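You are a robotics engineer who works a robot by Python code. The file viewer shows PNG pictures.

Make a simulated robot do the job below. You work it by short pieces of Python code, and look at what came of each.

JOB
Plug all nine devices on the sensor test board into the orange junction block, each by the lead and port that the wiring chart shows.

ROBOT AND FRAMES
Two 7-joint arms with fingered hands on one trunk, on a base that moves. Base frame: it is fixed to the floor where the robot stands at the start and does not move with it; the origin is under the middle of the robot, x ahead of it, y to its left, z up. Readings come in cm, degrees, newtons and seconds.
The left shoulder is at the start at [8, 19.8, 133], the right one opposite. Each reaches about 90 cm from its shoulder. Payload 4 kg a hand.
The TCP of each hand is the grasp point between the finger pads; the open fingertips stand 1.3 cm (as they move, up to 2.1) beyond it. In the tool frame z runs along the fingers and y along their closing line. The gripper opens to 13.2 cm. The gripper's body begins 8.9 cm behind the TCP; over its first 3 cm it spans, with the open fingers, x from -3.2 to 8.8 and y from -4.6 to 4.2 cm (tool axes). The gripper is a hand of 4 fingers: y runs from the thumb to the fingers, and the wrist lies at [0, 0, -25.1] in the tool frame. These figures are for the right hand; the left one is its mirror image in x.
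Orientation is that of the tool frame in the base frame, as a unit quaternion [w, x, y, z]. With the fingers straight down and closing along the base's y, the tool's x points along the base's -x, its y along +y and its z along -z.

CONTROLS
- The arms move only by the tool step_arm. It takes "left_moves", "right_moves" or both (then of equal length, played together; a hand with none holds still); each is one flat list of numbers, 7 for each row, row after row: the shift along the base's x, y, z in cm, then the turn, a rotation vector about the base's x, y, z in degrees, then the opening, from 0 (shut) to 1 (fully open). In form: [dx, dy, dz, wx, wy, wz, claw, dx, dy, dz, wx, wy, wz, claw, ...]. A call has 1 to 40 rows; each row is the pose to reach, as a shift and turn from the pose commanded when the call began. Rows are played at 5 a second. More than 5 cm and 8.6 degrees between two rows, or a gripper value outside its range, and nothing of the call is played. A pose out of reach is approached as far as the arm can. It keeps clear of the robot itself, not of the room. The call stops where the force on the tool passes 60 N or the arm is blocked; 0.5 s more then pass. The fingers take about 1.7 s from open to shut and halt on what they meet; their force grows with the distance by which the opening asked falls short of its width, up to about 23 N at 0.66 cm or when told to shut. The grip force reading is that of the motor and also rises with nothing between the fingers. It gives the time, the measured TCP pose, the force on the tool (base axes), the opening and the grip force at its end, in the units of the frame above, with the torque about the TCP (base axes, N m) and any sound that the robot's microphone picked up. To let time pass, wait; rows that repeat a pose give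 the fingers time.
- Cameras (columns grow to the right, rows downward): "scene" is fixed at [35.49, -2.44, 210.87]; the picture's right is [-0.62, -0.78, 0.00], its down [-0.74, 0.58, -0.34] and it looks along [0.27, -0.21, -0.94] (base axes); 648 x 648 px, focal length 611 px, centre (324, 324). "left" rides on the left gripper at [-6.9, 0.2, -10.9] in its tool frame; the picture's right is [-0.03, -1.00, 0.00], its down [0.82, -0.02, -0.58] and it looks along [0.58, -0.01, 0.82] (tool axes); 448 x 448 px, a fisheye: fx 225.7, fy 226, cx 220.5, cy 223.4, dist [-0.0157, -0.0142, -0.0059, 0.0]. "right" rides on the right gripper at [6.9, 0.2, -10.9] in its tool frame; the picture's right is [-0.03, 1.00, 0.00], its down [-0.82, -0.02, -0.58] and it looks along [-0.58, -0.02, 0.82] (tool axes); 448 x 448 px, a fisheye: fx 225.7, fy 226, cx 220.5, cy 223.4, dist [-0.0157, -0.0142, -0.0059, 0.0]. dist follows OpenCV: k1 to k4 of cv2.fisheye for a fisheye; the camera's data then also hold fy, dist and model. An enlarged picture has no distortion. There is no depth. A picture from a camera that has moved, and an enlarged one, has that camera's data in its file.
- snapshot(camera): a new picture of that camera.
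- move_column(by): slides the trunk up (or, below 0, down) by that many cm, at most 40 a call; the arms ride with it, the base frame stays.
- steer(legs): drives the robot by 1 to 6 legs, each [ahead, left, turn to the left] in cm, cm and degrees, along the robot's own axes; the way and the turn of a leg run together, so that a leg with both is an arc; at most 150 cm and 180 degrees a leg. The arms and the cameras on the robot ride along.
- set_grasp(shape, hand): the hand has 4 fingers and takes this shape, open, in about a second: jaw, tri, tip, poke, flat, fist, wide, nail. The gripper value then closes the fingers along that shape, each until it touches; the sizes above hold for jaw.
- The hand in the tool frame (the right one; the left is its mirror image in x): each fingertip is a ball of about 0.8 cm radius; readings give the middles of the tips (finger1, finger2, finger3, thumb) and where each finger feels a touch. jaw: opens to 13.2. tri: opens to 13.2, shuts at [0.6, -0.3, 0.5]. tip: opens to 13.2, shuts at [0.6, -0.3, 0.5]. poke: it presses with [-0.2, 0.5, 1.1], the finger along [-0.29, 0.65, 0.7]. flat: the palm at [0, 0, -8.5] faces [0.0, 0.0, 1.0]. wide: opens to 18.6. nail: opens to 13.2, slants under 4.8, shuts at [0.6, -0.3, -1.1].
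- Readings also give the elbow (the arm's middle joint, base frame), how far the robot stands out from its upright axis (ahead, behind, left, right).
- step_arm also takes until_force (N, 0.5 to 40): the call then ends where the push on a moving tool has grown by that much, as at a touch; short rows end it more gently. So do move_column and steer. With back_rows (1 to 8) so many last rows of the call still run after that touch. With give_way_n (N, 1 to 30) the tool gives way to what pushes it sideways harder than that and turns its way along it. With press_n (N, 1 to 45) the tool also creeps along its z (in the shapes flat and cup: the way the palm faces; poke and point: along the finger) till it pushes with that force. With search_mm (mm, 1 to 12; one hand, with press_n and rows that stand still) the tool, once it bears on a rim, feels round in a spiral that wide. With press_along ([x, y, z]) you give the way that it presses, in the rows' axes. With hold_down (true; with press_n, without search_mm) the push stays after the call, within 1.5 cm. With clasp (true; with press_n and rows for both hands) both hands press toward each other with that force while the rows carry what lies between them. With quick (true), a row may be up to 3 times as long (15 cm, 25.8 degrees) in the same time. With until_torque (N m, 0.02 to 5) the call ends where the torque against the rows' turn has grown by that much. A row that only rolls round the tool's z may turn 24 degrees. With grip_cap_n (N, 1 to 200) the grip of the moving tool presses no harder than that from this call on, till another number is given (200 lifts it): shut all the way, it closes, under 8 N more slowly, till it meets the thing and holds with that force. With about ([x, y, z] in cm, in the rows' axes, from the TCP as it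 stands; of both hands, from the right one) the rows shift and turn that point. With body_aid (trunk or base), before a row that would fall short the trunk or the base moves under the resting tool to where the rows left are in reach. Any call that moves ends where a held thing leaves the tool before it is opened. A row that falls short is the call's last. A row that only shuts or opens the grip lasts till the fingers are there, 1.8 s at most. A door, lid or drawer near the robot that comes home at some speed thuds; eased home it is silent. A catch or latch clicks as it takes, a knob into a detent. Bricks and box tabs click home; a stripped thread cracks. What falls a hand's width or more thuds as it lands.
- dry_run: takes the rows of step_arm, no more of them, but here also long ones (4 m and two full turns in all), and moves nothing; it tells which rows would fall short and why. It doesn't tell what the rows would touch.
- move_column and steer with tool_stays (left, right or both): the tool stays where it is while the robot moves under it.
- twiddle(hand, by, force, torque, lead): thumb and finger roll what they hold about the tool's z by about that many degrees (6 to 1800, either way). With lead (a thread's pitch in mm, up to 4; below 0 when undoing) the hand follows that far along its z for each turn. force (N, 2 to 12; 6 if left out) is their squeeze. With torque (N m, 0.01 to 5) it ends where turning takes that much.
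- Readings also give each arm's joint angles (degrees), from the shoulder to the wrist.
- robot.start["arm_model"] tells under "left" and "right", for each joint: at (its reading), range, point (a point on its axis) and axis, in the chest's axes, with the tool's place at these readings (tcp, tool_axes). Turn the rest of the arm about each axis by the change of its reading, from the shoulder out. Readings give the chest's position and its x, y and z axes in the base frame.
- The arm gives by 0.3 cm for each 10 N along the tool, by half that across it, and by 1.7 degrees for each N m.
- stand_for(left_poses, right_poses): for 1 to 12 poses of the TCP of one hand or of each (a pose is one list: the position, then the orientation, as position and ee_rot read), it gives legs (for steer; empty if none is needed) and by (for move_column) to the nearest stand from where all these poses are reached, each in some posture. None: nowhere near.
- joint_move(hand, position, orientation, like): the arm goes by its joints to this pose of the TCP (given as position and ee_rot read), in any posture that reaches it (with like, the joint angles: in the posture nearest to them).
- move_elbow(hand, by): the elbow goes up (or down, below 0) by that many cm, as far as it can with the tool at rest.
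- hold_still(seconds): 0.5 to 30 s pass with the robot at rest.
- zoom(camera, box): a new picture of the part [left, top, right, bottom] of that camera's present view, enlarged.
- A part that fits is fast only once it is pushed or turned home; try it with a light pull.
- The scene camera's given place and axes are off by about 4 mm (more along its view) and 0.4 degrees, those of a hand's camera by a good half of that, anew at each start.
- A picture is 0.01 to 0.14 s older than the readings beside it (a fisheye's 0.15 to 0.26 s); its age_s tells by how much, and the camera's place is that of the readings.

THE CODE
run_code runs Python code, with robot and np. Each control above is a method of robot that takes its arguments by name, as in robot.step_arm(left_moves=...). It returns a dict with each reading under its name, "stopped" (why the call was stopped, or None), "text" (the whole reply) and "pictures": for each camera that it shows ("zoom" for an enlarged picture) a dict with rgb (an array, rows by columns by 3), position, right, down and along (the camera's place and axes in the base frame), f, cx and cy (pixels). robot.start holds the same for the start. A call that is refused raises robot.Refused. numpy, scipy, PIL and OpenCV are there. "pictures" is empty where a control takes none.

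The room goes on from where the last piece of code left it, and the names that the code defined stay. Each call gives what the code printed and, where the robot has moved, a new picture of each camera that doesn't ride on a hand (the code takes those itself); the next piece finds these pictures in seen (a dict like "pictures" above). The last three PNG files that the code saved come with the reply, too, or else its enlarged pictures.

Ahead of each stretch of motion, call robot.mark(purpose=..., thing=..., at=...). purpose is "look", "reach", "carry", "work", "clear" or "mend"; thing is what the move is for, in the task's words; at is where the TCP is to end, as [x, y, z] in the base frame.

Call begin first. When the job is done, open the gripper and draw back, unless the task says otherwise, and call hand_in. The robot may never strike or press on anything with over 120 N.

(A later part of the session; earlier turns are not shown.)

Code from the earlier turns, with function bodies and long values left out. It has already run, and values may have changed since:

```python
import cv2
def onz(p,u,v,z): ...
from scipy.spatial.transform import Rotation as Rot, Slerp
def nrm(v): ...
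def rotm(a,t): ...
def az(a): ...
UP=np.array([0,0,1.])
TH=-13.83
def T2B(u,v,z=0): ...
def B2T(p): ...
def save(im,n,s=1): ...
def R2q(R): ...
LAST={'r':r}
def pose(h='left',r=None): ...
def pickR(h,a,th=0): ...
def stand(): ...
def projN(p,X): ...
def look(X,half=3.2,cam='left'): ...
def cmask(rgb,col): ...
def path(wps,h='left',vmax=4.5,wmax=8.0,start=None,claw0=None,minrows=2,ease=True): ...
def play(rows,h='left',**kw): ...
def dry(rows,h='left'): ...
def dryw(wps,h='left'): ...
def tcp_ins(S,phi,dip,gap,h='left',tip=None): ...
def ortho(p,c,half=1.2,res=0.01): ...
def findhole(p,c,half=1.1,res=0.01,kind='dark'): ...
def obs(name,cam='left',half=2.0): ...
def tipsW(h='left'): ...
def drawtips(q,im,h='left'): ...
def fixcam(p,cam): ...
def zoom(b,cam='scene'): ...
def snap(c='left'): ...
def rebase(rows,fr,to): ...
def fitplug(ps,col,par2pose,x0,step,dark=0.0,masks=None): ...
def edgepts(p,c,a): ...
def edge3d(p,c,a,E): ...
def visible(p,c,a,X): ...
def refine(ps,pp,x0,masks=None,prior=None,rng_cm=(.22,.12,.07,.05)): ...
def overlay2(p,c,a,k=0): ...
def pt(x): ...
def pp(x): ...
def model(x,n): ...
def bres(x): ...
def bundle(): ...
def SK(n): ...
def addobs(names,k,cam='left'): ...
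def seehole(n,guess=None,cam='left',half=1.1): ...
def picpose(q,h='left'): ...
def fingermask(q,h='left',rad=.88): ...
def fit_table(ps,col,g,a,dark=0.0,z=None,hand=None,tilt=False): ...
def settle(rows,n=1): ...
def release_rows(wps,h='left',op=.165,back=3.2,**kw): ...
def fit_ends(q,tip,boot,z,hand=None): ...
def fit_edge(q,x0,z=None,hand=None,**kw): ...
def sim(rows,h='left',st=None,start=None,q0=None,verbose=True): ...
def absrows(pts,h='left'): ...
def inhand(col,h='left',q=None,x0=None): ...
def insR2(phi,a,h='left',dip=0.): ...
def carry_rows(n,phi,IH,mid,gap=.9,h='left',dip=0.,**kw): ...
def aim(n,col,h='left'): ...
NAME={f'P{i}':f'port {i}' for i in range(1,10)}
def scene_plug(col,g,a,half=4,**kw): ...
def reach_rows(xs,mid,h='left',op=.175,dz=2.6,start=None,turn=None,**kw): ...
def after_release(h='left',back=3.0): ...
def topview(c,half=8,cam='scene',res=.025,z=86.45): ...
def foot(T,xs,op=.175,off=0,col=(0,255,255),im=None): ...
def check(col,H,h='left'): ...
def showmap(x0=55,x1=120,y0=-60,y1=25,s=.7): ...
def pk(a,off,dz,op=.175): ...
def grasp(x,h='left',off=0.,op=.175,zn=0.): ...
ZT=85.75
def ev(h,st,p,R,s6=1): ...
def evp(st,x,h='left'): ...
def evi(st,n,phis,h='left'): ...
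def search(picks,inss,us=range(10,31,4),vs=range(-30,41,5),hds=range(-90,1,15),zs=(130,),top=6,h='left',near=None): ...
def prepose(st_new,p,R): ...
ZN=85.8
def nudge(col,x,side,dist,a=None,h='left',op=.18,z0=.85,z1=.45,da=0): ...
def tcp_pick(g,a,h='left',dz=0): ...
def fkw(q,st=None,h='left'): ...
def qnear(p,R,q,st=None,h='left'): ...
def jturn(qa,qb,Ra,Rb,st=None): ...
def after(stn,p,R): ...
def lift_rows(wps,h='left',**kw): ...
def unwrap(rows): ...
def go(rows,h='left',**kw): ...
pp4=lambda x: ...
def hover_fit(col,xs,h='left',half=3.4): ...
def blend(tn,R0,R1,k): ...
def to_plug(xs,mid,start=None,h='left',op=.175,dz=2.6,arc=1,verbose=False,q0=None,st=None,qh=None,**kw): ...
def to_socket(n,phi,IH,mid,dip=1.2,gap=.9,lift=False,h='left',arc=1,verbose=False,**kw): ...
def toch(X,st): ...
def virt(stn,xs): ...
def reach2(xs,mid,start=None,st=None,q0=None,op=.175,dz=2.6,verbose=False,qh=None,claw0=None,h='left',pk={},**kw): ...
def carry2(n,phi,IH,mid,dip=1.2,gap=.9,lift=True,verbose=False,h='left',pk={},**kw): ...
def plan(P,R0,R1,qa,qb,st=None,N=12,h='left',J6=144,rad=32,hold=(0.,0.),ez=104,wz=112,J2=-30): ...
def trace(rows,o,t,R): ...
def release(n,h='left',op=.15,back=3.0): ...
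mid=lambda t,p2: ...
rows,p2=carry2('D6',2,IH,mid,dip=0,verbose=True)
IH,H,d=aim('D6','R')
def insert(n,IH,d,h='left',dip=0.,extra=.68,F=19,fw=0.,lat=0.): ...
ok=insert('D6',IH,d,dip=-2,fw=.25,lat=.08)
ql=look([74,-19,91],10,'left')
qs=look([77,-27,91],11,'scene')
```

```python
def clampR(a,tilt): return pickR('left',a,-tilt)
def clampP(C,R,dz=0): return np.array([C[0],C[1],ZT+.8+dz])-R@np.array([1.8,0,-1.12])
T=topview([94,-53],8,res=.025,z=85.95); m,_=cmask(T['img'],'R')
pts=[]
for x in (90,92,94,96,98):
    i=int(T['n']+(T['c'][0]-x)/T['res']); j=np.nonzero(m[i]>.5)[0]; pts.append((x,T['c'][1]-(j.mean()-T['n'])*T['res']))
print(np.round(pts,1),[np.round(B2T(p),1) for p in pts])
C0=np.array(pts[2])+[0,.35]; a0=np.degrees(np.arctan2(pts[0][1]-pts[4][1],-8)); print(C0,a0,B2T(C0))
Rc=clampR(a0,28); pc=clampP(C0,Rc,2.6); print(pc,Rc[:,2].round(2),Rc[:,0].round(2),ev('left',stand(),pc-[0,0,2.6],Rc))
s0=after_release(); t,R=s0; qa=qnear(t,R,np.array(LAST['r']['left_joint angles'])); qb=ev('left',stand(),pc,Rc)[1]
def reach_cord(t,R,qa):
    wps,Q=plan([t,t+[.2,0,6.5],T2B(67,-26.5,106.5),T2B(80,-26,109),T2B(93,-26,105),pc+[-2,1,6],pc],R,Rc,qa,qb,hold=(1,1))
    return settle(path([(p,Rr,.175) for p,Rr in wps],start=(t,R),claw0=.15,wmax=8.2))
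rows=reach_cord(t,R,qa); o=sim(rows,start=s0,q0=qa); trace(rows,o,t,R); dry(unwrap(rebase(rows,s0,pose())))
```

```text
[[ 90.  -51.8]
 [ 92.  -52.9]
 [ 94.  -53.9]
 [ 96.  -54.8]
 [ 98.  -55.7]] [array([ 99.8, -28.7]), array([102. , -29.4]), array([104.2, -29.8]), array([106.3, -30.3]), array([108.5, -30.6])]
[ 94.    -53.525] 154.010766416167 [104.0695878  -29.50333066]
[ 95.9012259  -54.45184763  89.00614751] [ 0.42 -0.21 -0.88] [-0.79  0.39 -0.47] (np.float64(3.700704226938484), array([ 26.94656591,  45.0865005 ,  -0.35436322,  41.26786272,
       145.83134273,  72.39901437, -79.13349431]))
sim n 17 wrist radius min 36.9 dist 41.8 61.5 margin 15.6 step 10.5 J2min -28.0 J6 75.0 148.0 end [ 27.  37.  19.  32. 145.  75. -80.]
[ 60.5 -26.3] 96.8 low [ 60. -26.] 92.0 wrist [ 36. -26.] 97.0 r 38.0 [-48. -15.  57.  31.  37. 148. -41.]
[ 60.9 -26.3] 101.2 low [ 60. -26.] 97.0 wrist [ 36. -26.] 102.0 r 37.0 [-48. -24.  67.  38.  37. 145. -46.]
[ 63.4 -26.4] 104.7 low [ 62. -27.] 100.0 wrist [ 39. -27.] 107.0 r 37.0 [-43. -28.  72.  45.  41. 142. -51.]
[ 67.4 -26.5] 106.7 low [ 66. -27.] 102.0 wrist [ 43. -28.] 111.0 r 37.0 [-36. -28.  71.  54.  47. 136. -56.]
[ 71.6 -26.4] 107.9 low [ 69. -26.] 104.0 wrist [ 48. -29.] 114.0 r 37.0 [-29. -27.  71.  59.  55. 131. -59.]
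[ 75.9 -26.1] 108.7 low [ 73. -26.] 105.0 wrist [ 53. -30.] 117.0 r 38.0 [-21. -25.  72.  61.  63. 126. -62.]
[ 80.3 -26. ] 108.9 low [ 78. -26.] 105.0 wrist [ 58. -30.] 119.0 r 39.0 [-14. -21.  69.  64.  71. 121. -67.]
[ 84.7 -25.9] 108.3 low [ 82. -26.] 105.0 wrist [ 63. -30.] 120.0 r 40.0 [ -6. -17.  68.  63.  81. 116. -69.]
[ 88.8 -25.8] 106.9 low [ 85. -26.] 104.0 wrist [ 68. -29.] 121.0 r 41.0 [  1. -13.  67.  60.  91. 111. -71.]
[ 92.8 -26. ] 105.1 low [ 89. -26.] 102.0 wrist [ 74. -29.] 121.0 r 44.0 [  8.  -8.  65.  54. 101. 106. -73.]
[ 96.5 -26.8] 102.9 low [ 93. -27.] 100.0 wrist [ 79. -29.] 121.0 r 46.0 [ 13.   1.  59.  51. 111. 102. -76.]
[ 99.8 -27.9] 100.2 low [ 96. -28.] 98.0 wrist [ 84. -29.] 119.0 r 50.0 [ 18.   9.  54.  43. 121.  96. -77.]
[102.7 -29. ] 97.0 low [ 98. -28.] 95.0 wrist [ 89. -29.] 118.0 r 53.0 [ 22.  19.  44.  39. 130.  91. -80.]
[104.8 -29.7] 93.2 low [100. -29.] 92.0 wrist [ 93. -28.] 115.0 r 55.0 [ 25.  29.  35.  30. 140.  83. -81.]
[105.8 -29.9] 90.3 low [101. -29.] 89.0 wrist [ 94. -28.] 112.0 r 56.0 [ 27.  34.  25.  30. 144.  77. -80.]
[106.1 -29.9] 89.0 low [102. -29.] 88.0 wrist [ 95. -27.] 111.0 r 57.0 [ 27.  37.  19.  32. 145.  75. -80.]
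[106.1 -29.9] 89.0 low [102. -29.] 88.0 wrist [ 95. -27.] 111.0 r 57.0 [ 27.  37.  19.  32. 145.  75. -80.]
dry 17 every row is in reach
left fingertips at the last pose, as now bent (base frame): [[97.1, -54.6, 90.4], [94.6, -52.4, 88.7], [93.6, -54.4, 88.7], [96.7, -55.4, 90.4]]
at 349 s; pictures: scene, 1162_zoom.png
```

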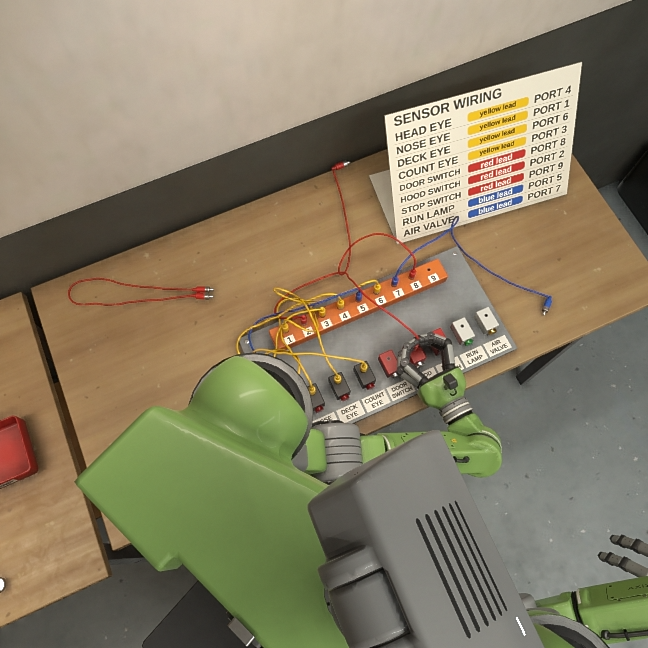

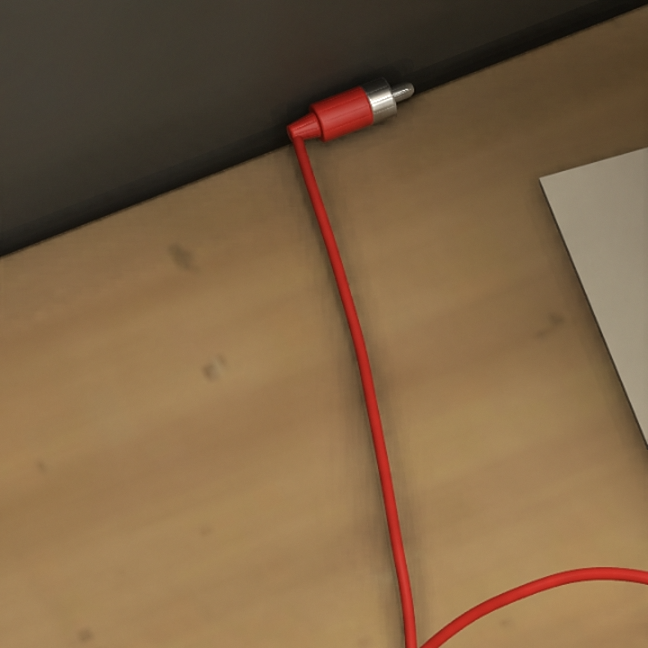

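```python
C0=np.array([93.,-53.05]); Rc=clampR(a0,31); pc=clampP(C0,Rc,2.6); qb=ev('left',stand(),pc,Rc)[1]; print(ev('left',stand(),pc-[0,0,2.6],Rc))
r=release('D6'); t,R=pose(); qa=qnear(t,R,np.array(LAST['r']['left_joint angles']))
rows=reach_cord(t,R,qa); o=sim(rows)
robot.mark(purpose='mend',thing='red lead of port 8, pushed against the wall',at=pc.tolist())
r=go(rows)
q=look([C0[0],C0[1],85.95],4,'left'); im=q['rgb'].copy(); uv=projN(q,np.array([[C0[0],C0[1],85.95]]))[0]; cv2.circle(im,tuple(uv.astype(int)),4,(0,255,0),1)
save(np.hstack([snap('left')['rgb'],im]),'fit',1.7)
```

```text
(np.float64(9.903243685224425), array([ 25.86611771,  40.0253085 ,  -2.14281206,  52.11750356,
       143.42981933,  74.34935736, -78.96409065]))
t 350.4 stopped None {'position': [52.78, -39.91, 94.22], 'ee_rot': [0.701, 0.07, 0.706, -0.072], 'ft_force': [-0.2, 0.2, -0.8], 'wrist_torque': [-0.01, 0.0, 0.0], 'finger_gap': 2.02, 'grasp_force': 0.1, 'fingertips': [[-1.8, 1.84, -1.12], [1.8, 1.75, -1.1], [1.74, -1.77, -1.1], [-1.81, -1.81, -1.08]], 'joint angles': [-47.5, -9.9, 47.6, 33.6, 35.9, 151.9, -42.3], 'elbow': [45.09, -12.96, 107.82]}
  >> left joints allow a turn about the tool's z of: [140.0, -220.0] | stops so far: 2
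sim n 17 wrist radius min 36.6 dist 41.5 59.9 margin 15.6 step 9.9 J2min -29.0 J6 76.0 148.0 end [ 26.  30.  22.  39. 143.  76. -80.]
t 354.3 stopped None {'position': [95.01, -54.08, 89.26], 'ee_rot': [0.259, 0.214, 0.94, -0.061], 'ft_force': [0.7, -0.2, -0.7], 'wrist_torque': [0.02, 0.04, 0.01], 'finger_gap': 2.24, 'grasp_force': 0.1, 'fingertips': [[-1.84, 2.03, -1.11], [1.74, 2.07, -1.19], [1.83, -1.99, -1.13], [-1.79, -2.0, -1.11]], 'joint angles': [26.5, 25.4, 34.3, 29.7, 144.2, 73.2, -78.6], 'elbow': [65.2, -23.66, 114.9]}
  >> left joints allow a turn about the tool's z of: [100.0, -250.0] | stops so far: 2
at 354 s; pictures: scene, fit.png
```

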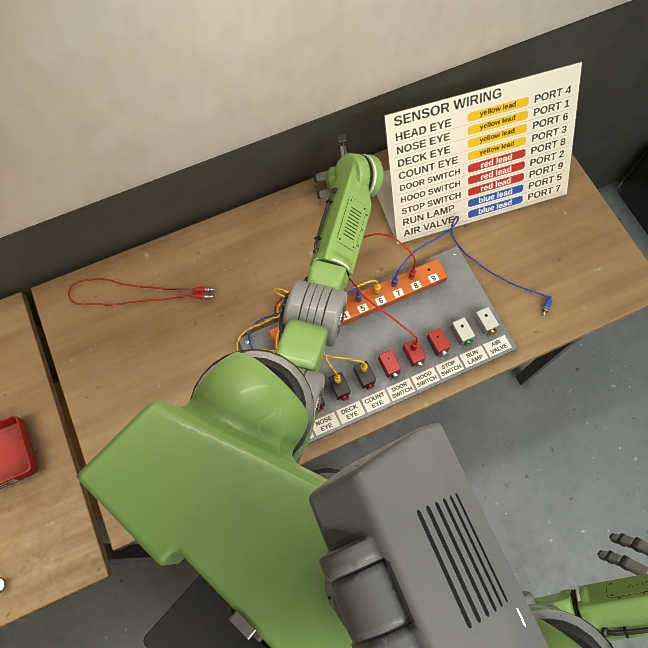

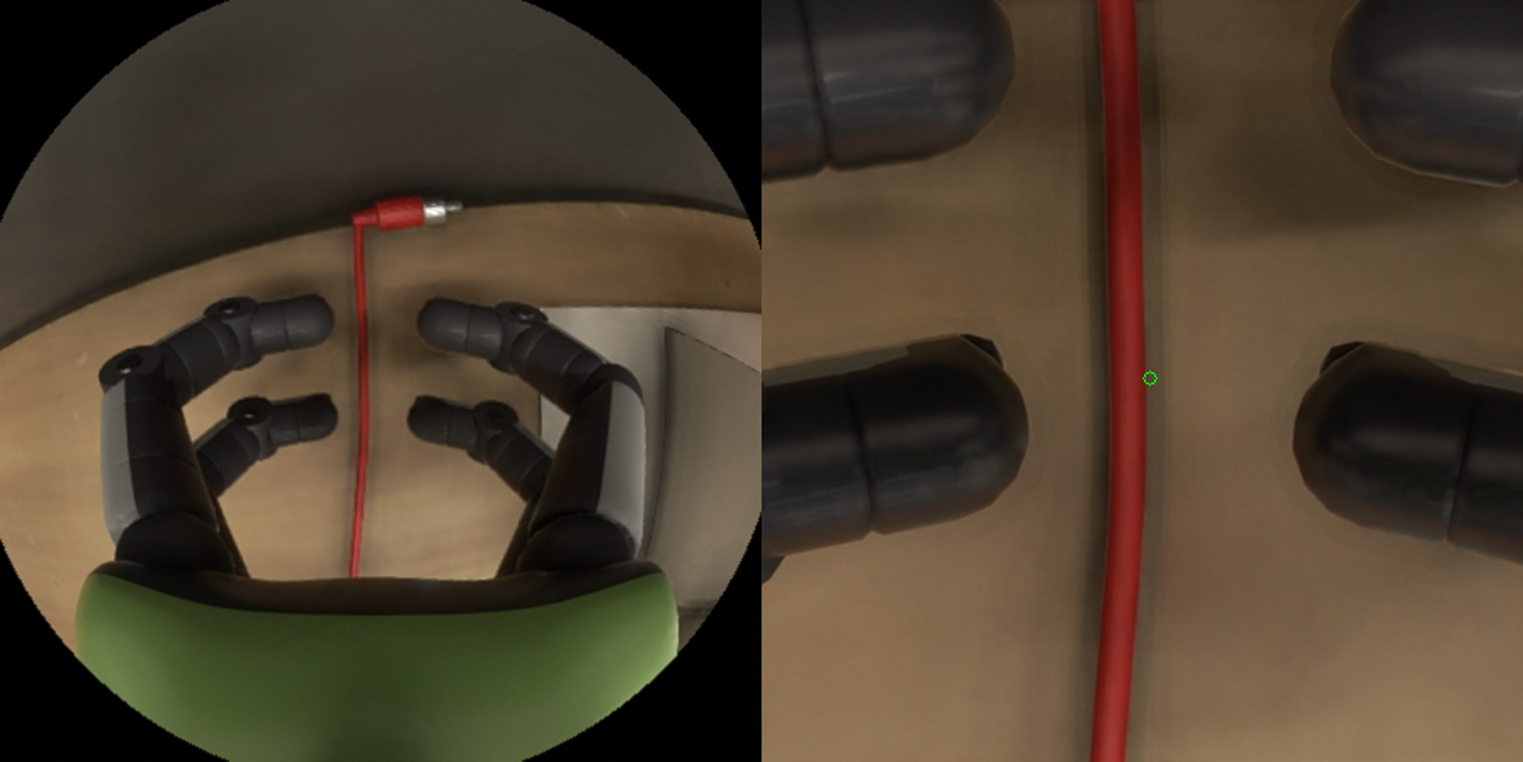

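```python
C0=C0+.25*Rc[:2,1]; p0=clampP(C0,Rc)
r=play(absrows([(p0+[0,0,z],Rc,.175) for z in(1.6,.7,.25)]))
r=play([[0,0,0,0,0,0,.175],[0,0,0,0,0,0,.175],[0,0,0,0,0,0,0],[0,0,0,0,0,0,0],[0,0,0,0,0,0,0]],press_n=2.5,press_along=[0,0,-1],grip_cap_n=6)
print(p0); q=look([C0[0],C0[1],86.3],3,'left'); save(np.hstack([snap('left')['rgb'],q['rgb']]),'fit',1.7)
```

```text
t 355.3 stopped None {'position': [94.94, -53.75, 86.9], 'ee_rot': [0.26, 0.219, 0.938, -0.06], 'ft_force': [-0.2, -1.1, 3.0], 'wrist_torque': [0.05, 0.06, 0.06], 'finger_gap': 2.27, 'grasp_force': 0.1, 'fingertips': [[-1.84, 2.03, -1.11], [1.74, 2.07, -1.19], [1.83, -1.99, -1.13], [-1.79, -2.0, -1.11]], 'touch': [None, [2.27, 1.37, -0.26], [2.28, -1.62, -0.33], None], 'joint angles': [26.6, 26.8, 30.5, 28.6, 145.0, 69.0, -76.8], 'elbow': [65.42, -23.73, 114.31]}
  >> left joints allow a turn about the tool's z of: [100.0, -250.0] | stops so far: 2
t 357.6 stopped None {'position': [94.9, -53.71, 86.94], 'ee_rot': [0.259, 0.22, 0.939, -0.059], 'ft_force': [0.5, -0.1, 3.1], 'mean force': [-0.32, 0.41, 3.07], 'wrist_torque': [0.01, 0.07, 0.0], 'finger_gap': 0.02, 'grasp_force': 5.9, 'fingertips': [[-1.81, 0.55, -0.75], [1.74, 0.77, -0.97], [1.83, -0.75, -0.96], [-1.81, -0.59, -0.89]], 'touch': [None, [2.34, 0.23, -0.26], [2.34, -0.39, -0.24], None], 'joint angles': [26.6, 26.6, 30.8, 28.7, 144.9, 69.4, -77.0], 'elbow': [65.35, -23.85, 114.37]}
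  >> left joints allow a turn about the tool's z of: [100.0, -250.0] | stops so far: 2
[ 95.01493823 -53.75415739  86.51704116]
at 358 s; pictures: scene, fit.png
```

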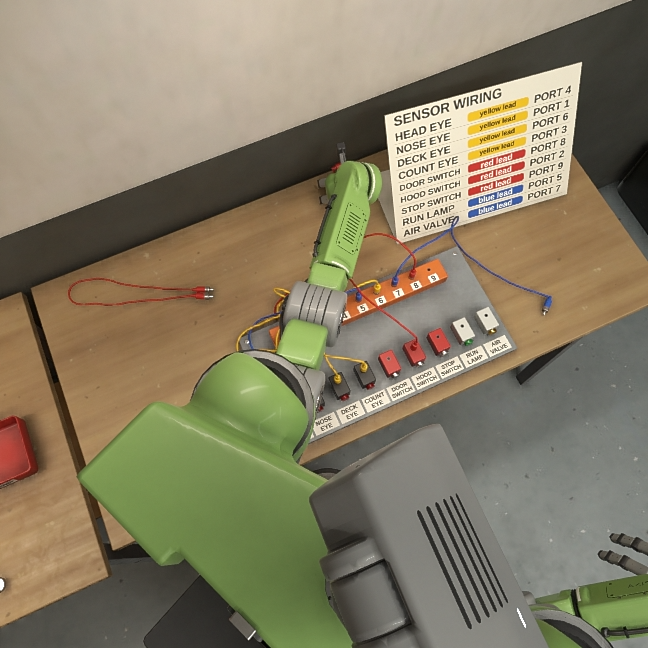

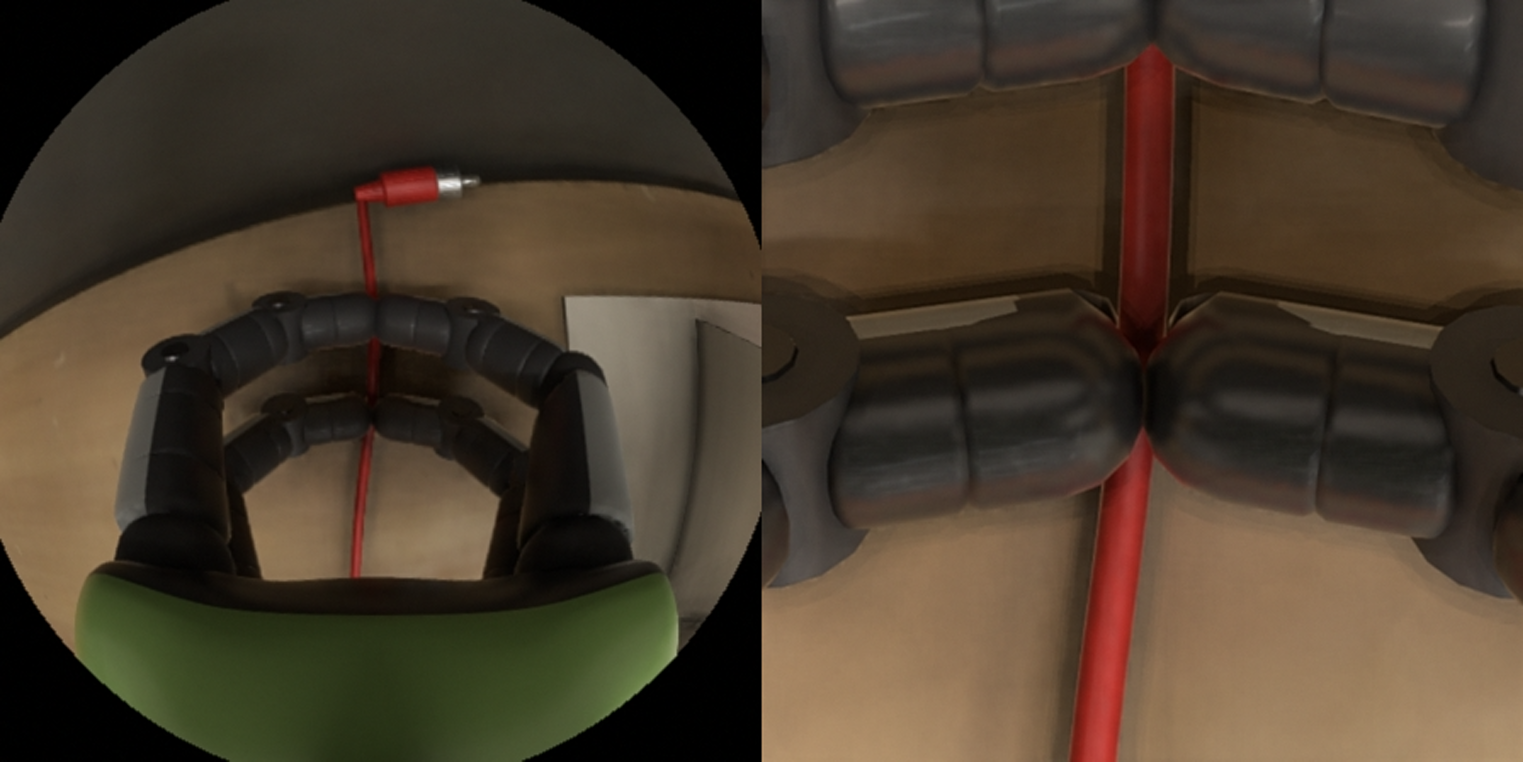

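```python
t,R=pose(); k=np.array([2.34,0,-.25]); K0=t+R@k; print(K0,B2T(K0[:2]))
Hp=T2B(87,-23)[:2]; v0=K0[:2]-Hp; r0=np.linalg.norm(v0); th0=np.degrees(np.arctan2(v0[1],v0[0])); th1=TH+60; print(r0,th0-TH)
pts=[]
for s in [.04,.11,.2,.29,.38,.47,.56,.65,.74,.83,.91,.97,1,1]:
    th=th0+(th1-th0)*s; rr=r0-1.0*min(1,s/.2); K=np.r_[Hp+rr*az(th)[:2],K0[2]]; Rr=clampR(a0+68*s,31-14*s); pts.append((K-Rr@k,Rr,0))
rows=absrows(pts); o=sim(rows); trace(rows,o,t,R); dry(rows)
```

```text
[ 92.98505027 -52.75917959  85.95663431] [102.90099905 -29.00232748]
16.996167390828237 -20.680576576483908
sim n 14 wrist radius min 46.7 dist 53.0 60.5 margin 20.4 step 4.9 J2min 5.0 J6 70.0 119.0 end [ 39.   5.  40.  54. 123. 119. -49.]
[105.1 -28.4] 86.9 low [101. -28.] 86.0 wrist [ 93. -26.] 108.0 r 54.0 [ 27.  28.  29.  28. 144.  70. -74.]
[105.3 -26.5] 86.9 low [101. -26.] 86.0 wrist [ 93. -26.] 109.0 r 54.0 [ 27.  28.  28.  31. 141.  74. -72.]
[105.1 -24.2] 86.8 low [101. -24.] 86.0 wrist [ 93. -25.] 109.0 r 54.0 [ 28.  26.  28.  34. 139.  79. -69.]
[105.2 -22. ] 86.8 low [101. -23.] 86.0 wrist [ 94. -23.] 109.0 r 53.0 [ 30.  25.  30.  33. 137.  82. -66.]
[104.9 -19.7] 86.7 low [101. -21.] 86.0 wrist [ 94. -22.] 109.0 r 53.0 [ 31.  24.  33.  31. 135.  85. -62.]
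[104.4 -17.5] 86.7 low [100. -19.] 86.0 wrist [ 95. -21.] 109.0 r 53.0 [ 32.  22.  33.  34. 133.  90. -60.]
[103.6 -15.4] 86.6 low [100. -17.] 86.0 wrist [ 95. -20.] 110.0 r 52.0 [ 34.  20.  34.  37. 131.  95. -58.]
[102.5 -13.4] 86.6 low [ 99. -16.] 86.0 wrist [ 95. -18.] 110.0 r 51.0 [ 35.  17.  35.  40. 130. 100. -57.]
[101.2 -11.5] 86.5 low [ 98. -14.] 86.0 wrist [ 94. -17.] 110.0 r 50.0 [ 36.  15.  36.  43. 128. 104. -55.]
[99.7 -9.8] 86.5 low [ 98. -11.] 86.0 wrist [ 94. -16.] 110.0 r 49.0 [ 37.  11.  38.  46. 126. 109. -53.]
[98.2 -8.5] 86.5 low [ 97. -10.] 86.0 wrist [ 93. -14.] 110.0 r 48.0 [ 38.   9.  38.  50. 125. 114. -51.]
[96.9 -7.6] 86.4 low [96. -9.] 86.0 wrist [ 93. -14.] 110.0 r 47.0 [ 38.   7.  37.  54. 123. 118. -50.]
[96.3 -7.2] 86.4 low [95. -9.] 86.0 wrist [ 92. -13.] 110.0 r 47.0 [ 39.   5.  40.  54. 123. 119. -49.]
[96.3 -7.2] 86.4 low [95. -9.] 86.0 wrist [ 92. -13.] 110.0 r 47.0 [ 39.   5.  40.  54. 123. 119. -49.]
dry 14 every row is in reach
left fingertips at the last pose, as now bent (base frame): [[92.4, -28.7, 87.8], [89.6, -30.8, 86.8], [90.6, -31.9, 86.8], [93.1, -29.5, 87.8]]
at 360 s; pictures: scene
```

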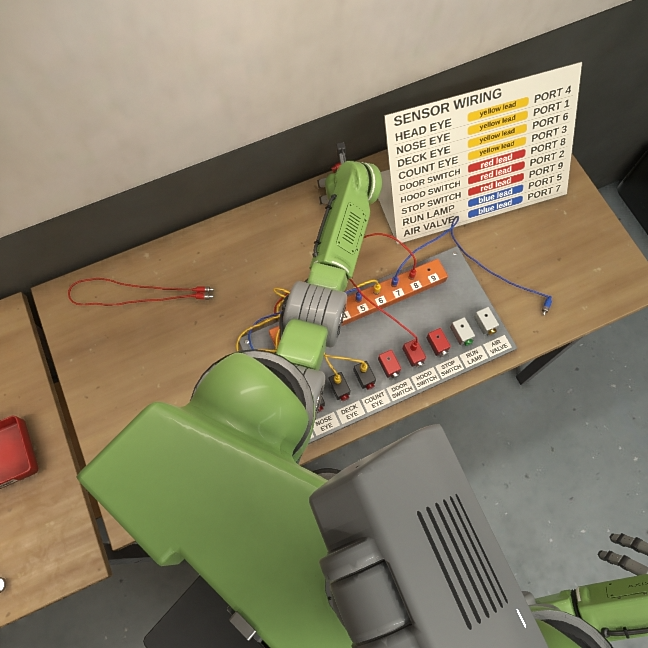

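```python
robot.mark(purpose='mend',thing='red lead of port 8, dragged off the wall',at=pts[-1][0].tolist())
r=play(rows,press_n=2,press_along=[0,0,-1],grip_cap_n=6); save(snap('left')['rgb'],'l',1.8)
```

```text
t 363.1 stopped None {'position': [91.73, -30.12, 86.35], 'ee_rot': [0.141, -0.357, 0.922, 0.052], 'ft_force': [-1.3, 0.0, 2.2], 'wrist_torque': [-0.01, 0.02, 0.0], 'finger_gap': 0.02, 'grasp_force': 6.4, 'fingertips': [[-1.76, 0.52, -0.93], [1.83, 0.68, -1.04], [1.83, -0.75, -0.96], [-1.81, -0.59, -0.89]], 'touch': [None, [2.35, 0.3, -0.35], None, None], 'joint angles': [39.2, -0.1, 52.4, 43.2, 125.4, 113.7, -45.6], 'elbow': [63.09, -14.82, 111.23]}
  >> left joints allow a turn about the tool's z of: [140.0, -230.0] | stops so far: 2
at 363 s; pictures: scene, l.png
```

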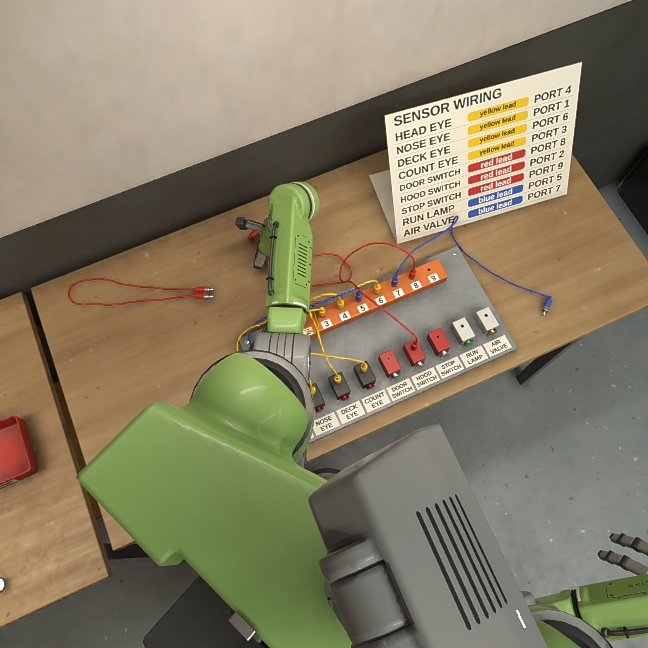

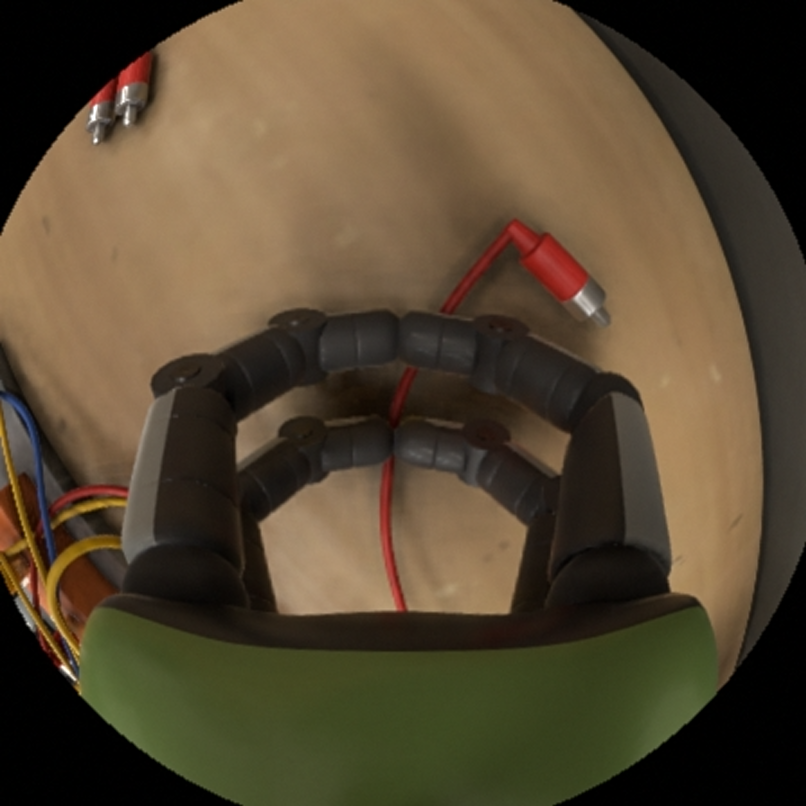

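```python
s=snap('left'); g=onz(s,558/1.8,268/1.8,86.45); tp=onz(s,603/1.8,320/1.8,86.45); a=np.degrees(np.arctan2(*(tp-g)[1::-1])); print(g,a)
x3=hover_fit('R',np.r_[g[:2],a]); print(B2T(x3[:2]),x3[2]-TH)
print([np.round(B2T(onz(s,u/1.8,v/1.8,z)[:2]),1) for u,v,z in((515,225,86.45),(480,265,86.2),(445,315,86),(400,400,86),(388,480,86),(400,605,86))])
showmap(70,112,-62,-5,.5)
```

```text
[ 98.00903505 -31.29847655  86.45      ] -87.52921449460133
fit [ 97.92 -31.1  -85.1 ] moved [-0.09  0.19  2.43] rms 0.008
[102.51959137  -6.79515206] -71.2676199840758
[array([102.1,  -5.1]), array([100.4,  -5.6]), array([98.6, -6.5]), array([95.9, -8.1]), array([ 93.9, -10.5]), array([ 90.7, -16.3])]
at 370 s; pictures: fit.png, map.png
```

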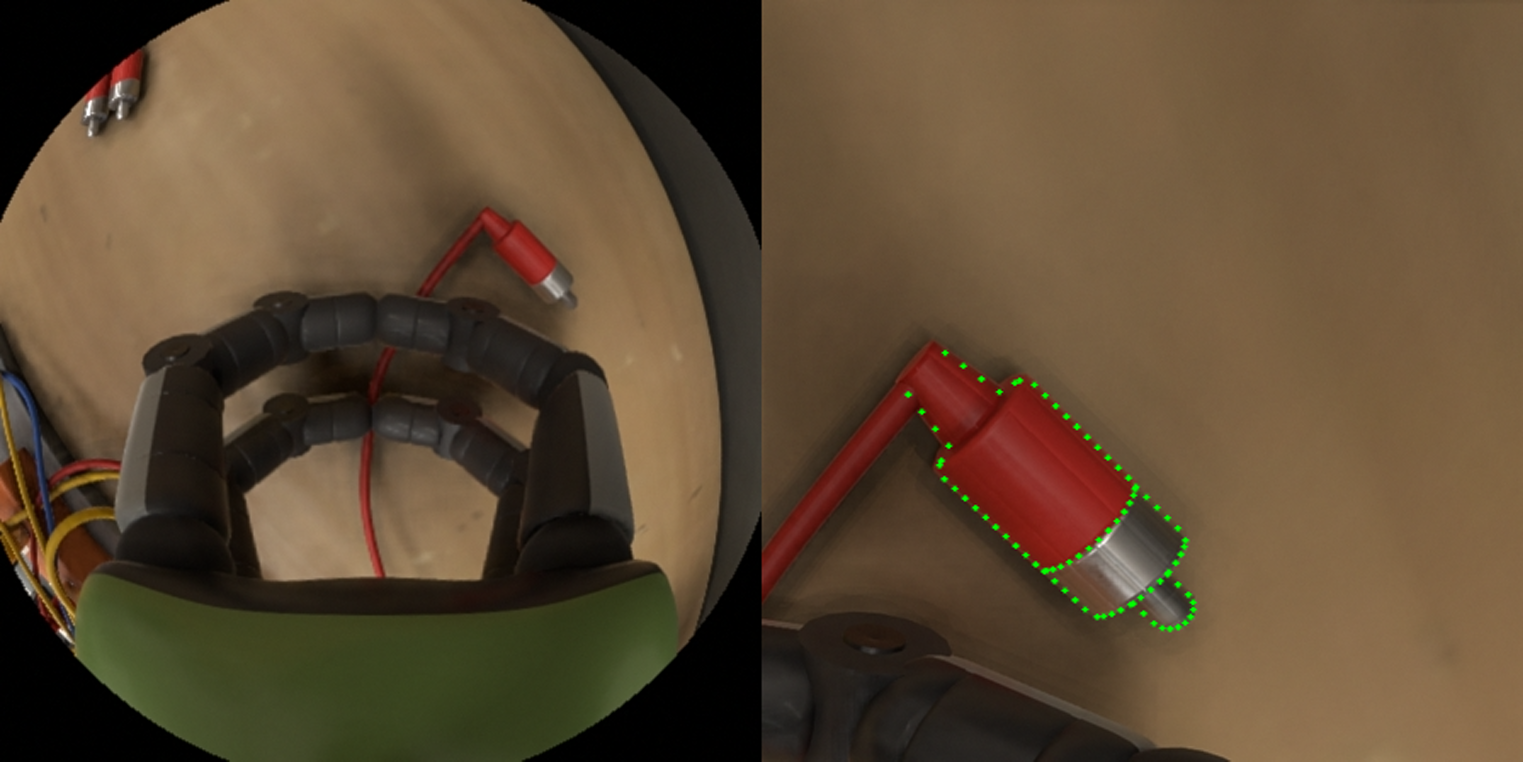

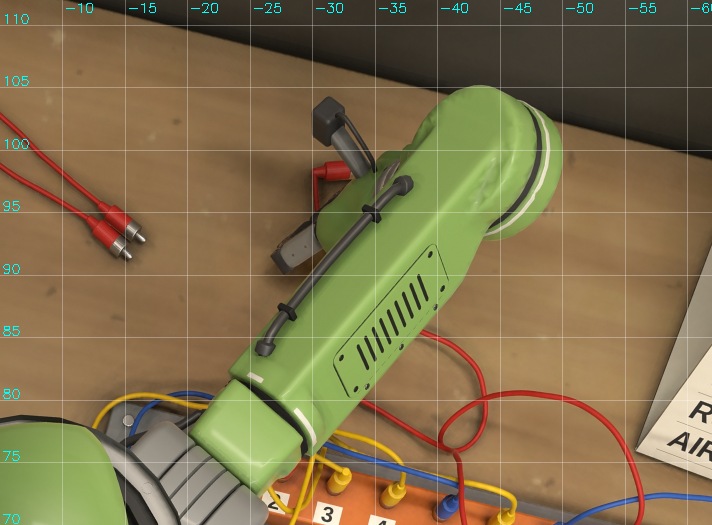

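```python
PITCH=1.5
t,R=pose(); pg,Rg=tcp_pick(x3[:2],x3[2],dz=2.6); sl=Slerp([0,1],Rot.from_matrix([R,Rg]))
rows=np.r_[[[0,0,.1,0,0,0,.12],[0,0,.6,0,0,0,.175]],rebase(settle(path([(t+[.5,0,2.8],sl(.2).as_matrix(),.175),(pg+[-.8,0,.9],sl(.8).as_matrix(),.175),(pg,Rg,.175)],start=(t+[0,0,.6],R),claw0=.175)),(t+[0,0,.6],R),(t,R))]
o=sim(rows); robot.mark(purpose='reach',thing='red lead for DOOR SWITCH',at=pg.tolist())
r=go(rows); x2=hover_fit('R',x3); print(B2T(x2[:2]))
```

```text
sim n 12 wrist radius min 46.6 dist 52.5 57.5 margin 27.0 step 5.7 J2min 1.0 J6 114.0 124.0 end [ 51.  23.  32.  42. 137. 121.  -8.]
t 373.0 stopped None {'position': [97.79, -29.07, 88.41], 'ee_rot': [-0.007, 0.735, -0.678, -0.009], 'ft_force': [-0.2, 0.0, 0.4], 'wrist_torque': [0.0, -0.01, 0.02], 'finger_gap': 2.2, 'grasp_force': 0.0, 'fingertips': [[-1.83, 1.93, -1.05], [1.81, 1.98, -1.17], [1.87, -2.05, -1.08], [-1.83, -2.03, -0.99]], 'joint angles': [52.0, 20.5, 37.3, 38.9, 137.9, 120.3, -8.5], 'elbow': [70.49, -15.13, 113.65]}
  >> left joints allow a turn about the tool's z of: [170.0, -180.0] | stops so far: 2
fit [100.1  -31.17 -86.38] moved [ 2.18 -0.06 -1.29] rms 0.006
[104.64644193  -6.33485766]
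at 373 s; pictures: scene, fit.png
```

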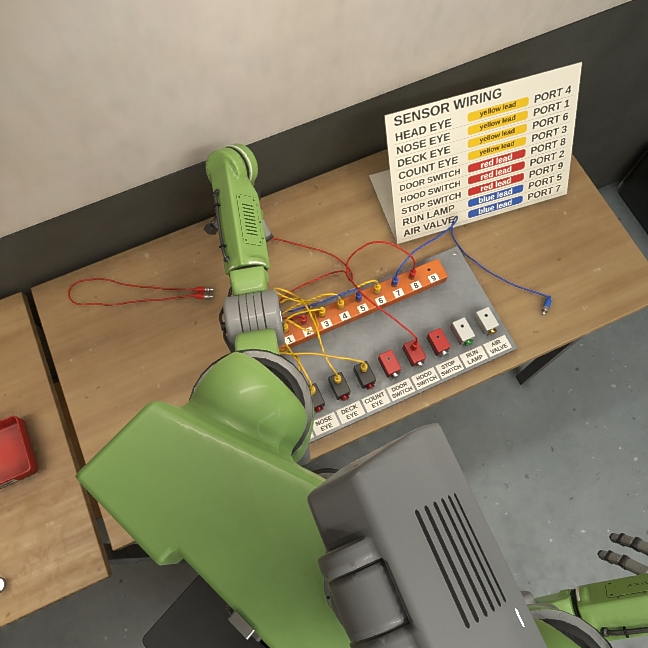

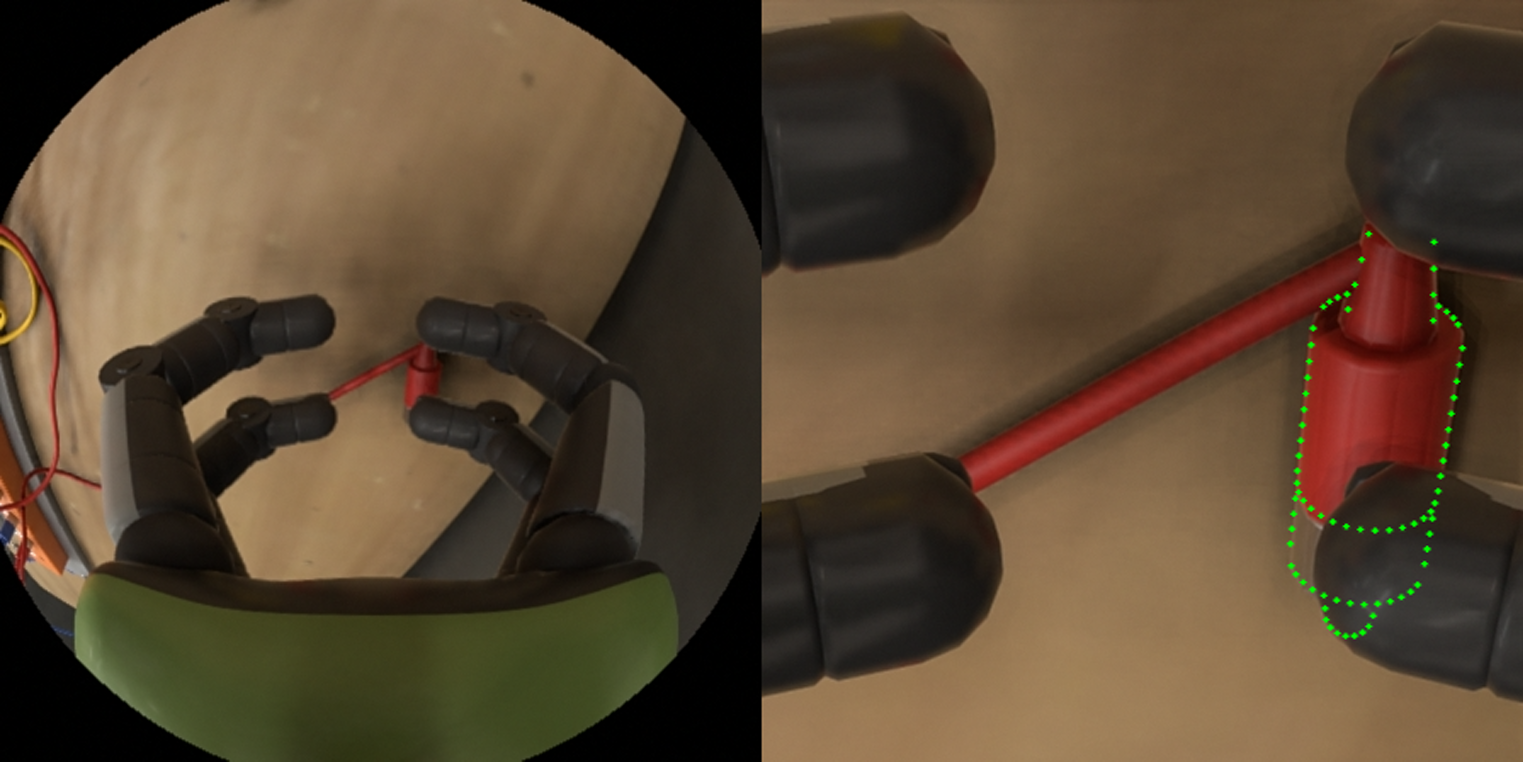

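```python
Gp=x2[:2]; e=az(x2[2])[:2]; n=az(x2[2]+90)[:2]; op=.3; w=op*6.6+.8
Rn=rotm(az(TH-8+90),np.radians(2.5))@pickR('left',TH-8); kf=np.array([1.8,w,-1.1])
def tipat(X,z): return np.r_[X,ZN+1.12+z]-Rn@kf-[0,0,.0]
t,R=pose(); S0=Gp+1.6*e-2.1*n; S1=Gp+1.85*e-.1*n; S2=Gp+1.65*e+1.25*n
print(tcp_pick(Gp,x2[2])[0],tipat(S0,0),[np.round(B2T(p),1) for p in(S0,S2,tipat(S2,0)[:2])],Rn[:,1].round(2))
sl=Slerp([0,1],Rot.from_matrix([R,Rn]))
ra=path([(tipat(S0,2.5)+[-.3,0,0],sl(.85).as_matrix(),op),(tipat(S0,1.6),Rn,op),(tipat(S0,.55),Rn,op)],wmax=8.2)
rb=absrows([(tipat(S0+(S1-S0)*.45,.5),Rn,op),(tipat(S1,.5),Rn,op),(tipat(S1+(S2-S1)*.6,.5),Rn,op),(tipat(S2,.5),Rn,op),(tipat(S2,.5),Rn,op),(tipat(S2-.5*n+.2*e,1.2),Rn,op),(tipat(S2-.9*n+.2*e,2.4),Rn,.2),(tipat(S2-.9*n+.2*e,2.4),Rn,.2)])
rows=np.r_[ra,rb]; o=sim(rows); trace(rows,o,t,R); dry(rows)
```

```text
[ 99.97039477 -29.14142964  85.8475023 ] [ 97.42335758 -29.62818195  85.89956185] [array([103.1,  -8.5]), array([106.3,  -7.5]), array([104.9,  -4.5])] [-0.37 -0.93  0.  ]
sim n 18 wrist radius min 53.1 dist 57.5 61.6 margin 20.7 step 7.7 J2min 21.0 J6 112.0 121.0 end [ 52.  35.  19.  40. 140. 119.  55.]
[101.8  -5. ] 88.4 low [102.  -7.] 88.0 wrist [102.  -5.] 113.0 r 53.0 [ 51.  22.  37.  37. 139. 119.  -3.]
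[101.6  -5.1] 88.4 low [103.  -7.] 88.0 wrist [102.  -6.] 113.0 r 53.0 [ 51.  21.  37.  37. 138. 119.   4.]
[101.5  -5.3] 88.4 low [103.  -7.] 88.0 wrist [102.  -6.] 113.0 r 53.0 [ 51.  22.  36.  37. 138. 120.  12.]
[101.4  -5.4] 88.4 low [103.  -7.] 88.0 wrist [102.  -6.] 113.0 r 53.0 [ 51.  22.  36.  38. 138. 120.  20.]
[101.4  -5.5] 88.4 low [103.  -7.] 88.0 wrist [102.  -6.] 113.0 r 53.0 [ 51.  22.  36.  38. 138. 121.  27.]
[101.4  -5.5] 88.4 low [103.  -6.] 88.0 wrist [102.  -6.] 113.0 r 53.0 [ 51.  23.  35.  38. 138. 121.  35.]
[101.4  -5.5] 88.4 low [103.  -6.] 88.0 wrist [102.  -6.] 113.0 r 53.0 [ 51.  23.  34.  38. 138. 121.  42.]
[101.5  -5.5] 88.3 low [103.  -6.] 88.0 wrist [103.  -6.] 113.0 r 54.0 [ 51.  24.  33.  39. 138. 121.  50.]
[101.7  -5.5] 87.6 low [103.  -6.] 87.0 wrist [103.  -6.] 113.0 r 54.0 [ 51.  25.  32.  37. 140. 119.  56.]
[101.7  -5.5] 86.4 low [103.  -6.] 86.0 wrist [103.  -6.] 111.0 r 54.0 [ 51.  26.  29.  37. 141. 117.  58.]
[102.6  -5.3] 86.4 low [104.  -6.] 86.0 wrist [104.  -5.] 111.0 r 55.0 [ 52.  28.  28.  35. 142. 115.  59.]
[103.7  -5.1] 86.4 low [105.  -5.] 86.0 wrist [105.  -5.] 111.0 r 56.0 [ 52.  33.  25.  32. 143. 112.  59.]
[104.4  -4.8] 86.4 low [106.  -5.] 86.0 wrist [105.  -5.] 111.0 r 56.0 [ 53.  36.  19.  35. 143. 112.  59.]
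[104.9  -4.5] 86.4 low [107.  -5.] 86.0 wrist [106.  -5.] 111.0 r 57.0 [ 53.  39.  14.  36. 143. 112.  58.]
[104.9  -4.5] 86.4 low [107.  -5.] 86.0 wrist [106.  -5.] 111.0 r 57.0 [ 53.  39.  14.  36. 143. 112.  58.]
[104.5  -4.9] 87.1 low [106.  -5.] 87.0 wrist [106.  -5.] 112.0 r 56.0 [ 53.  36.  18.  37. 142. 115.  58.]
[104.1  -5. ] 88.3 low [106.  -5.] 88.0 wrist [105.  -5.] 113.0 r 56.0 [ 52.  35.  19.  40. 140. 119.  55.]
[104.1  -5. ] 88.3 low [106.  -5.] 88.0 wrist [105.  -5.] 113.0 r 56.0 [ 52.  35.  19.  40. 140. 119.  55.]
dry 18 every row is in reach
left fingertips at the last pose, as now bent (base frame): [[97.4, -30.8, 89.5], [100.7, -32.2, 89.4], [102.2, -28.5, 89.4], [98.9, -27.2, 89.4]]
at 373 s; pictures: scene
```

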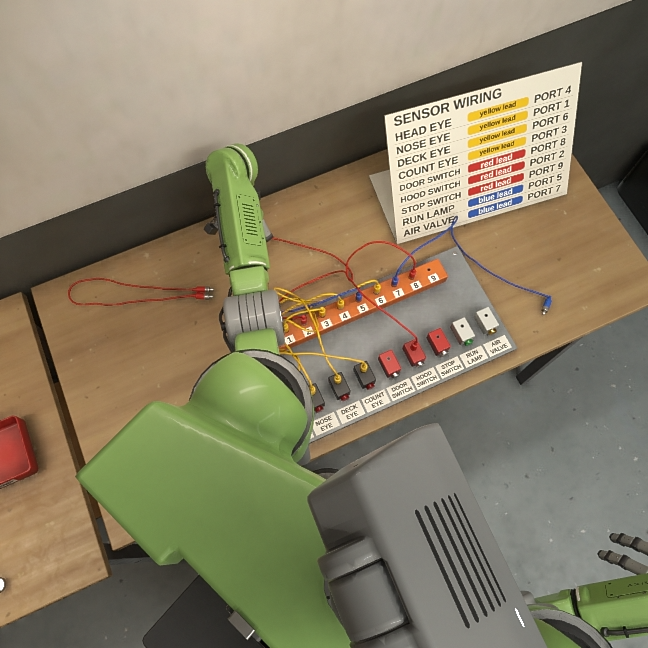

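```python
Rn=rotm(az(TH-8+90),np.radians(1.5))@pickR('left',TH-8); sl=Slerp([0,1],Rot.from_matrix([R,Rn]))
ra=path([(tipat(S0,2.5)+[-.3,0,0],sl(.85).as_matrix(),op),(tipat(S0,1.6),Rn,op),(tipat(S0,.55),Rn,op)],wmax=8.2)
rb=absrows([(tipat(S0+(S1-S0)*.45,.5),Rn,op),(tipat(S1,.5),Rn,op),(tipat(S1+(S2-S1)*.6,.5),Rn,op),(tipat(S2,.5),Rn,op),(tipat(S2,.5),Rn,op),(tipat(S2-.5*n+.2*e,1.2),Rn,op),(tipat(S2-.9*n+.2*e,2.4),Rn,.2),(tipat(S2-.9*n+.2*e,2.4),Rn,.2)])
robot.mark(purpose='mend',thing='red plug for DOOR SWITCH, turned clear of its cord',at=tipat(S2,.5).tolist())
r=play(np.r_[ra,rb]); g=Gp-1.75*e+1.75*az(x2[2]+40)[:2]; x3=hover_fit('R',np.r_[g,x2[2]+40]); print(B2T(x3[:2]),x3[2]-TH)
```

```text
t 377.1 stopped None {'position': [99.86, -29.75, 88.32], 'ee_rot': [-0.002, 0.982, -0.187, -0.016], 'ft_force': [0.7, 0.5, 0.4], 'wrist_torque': [-0.01, 0.03, 0.02], 'finger_gap': 2.66, 'grasp_force': 0.1, 'fingertips': [[-1.81, 1.84, -1.21], [1.82, 1.77, -1.19], [1.79, -1.84, -1.19], [-1.85, -2.14, -1.24]], 'joint angles': [53.0, 31.5, 23.2, 40.6, 139.6, 119.7, 54.6], 'elbow': [72.94, -15.83, 114.17]}
  >> left joints allow a turn about the tool's z of: [230.0, -120.0] | stops so far: 2
fit [101.57 -30.8  -50.11] moved [ 0.38 -0.11 -3.73] rms 0.016
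[105.98871723  -5.62390633] -36.280405676447444
at 377 s; pictures: scene, fit.png
```

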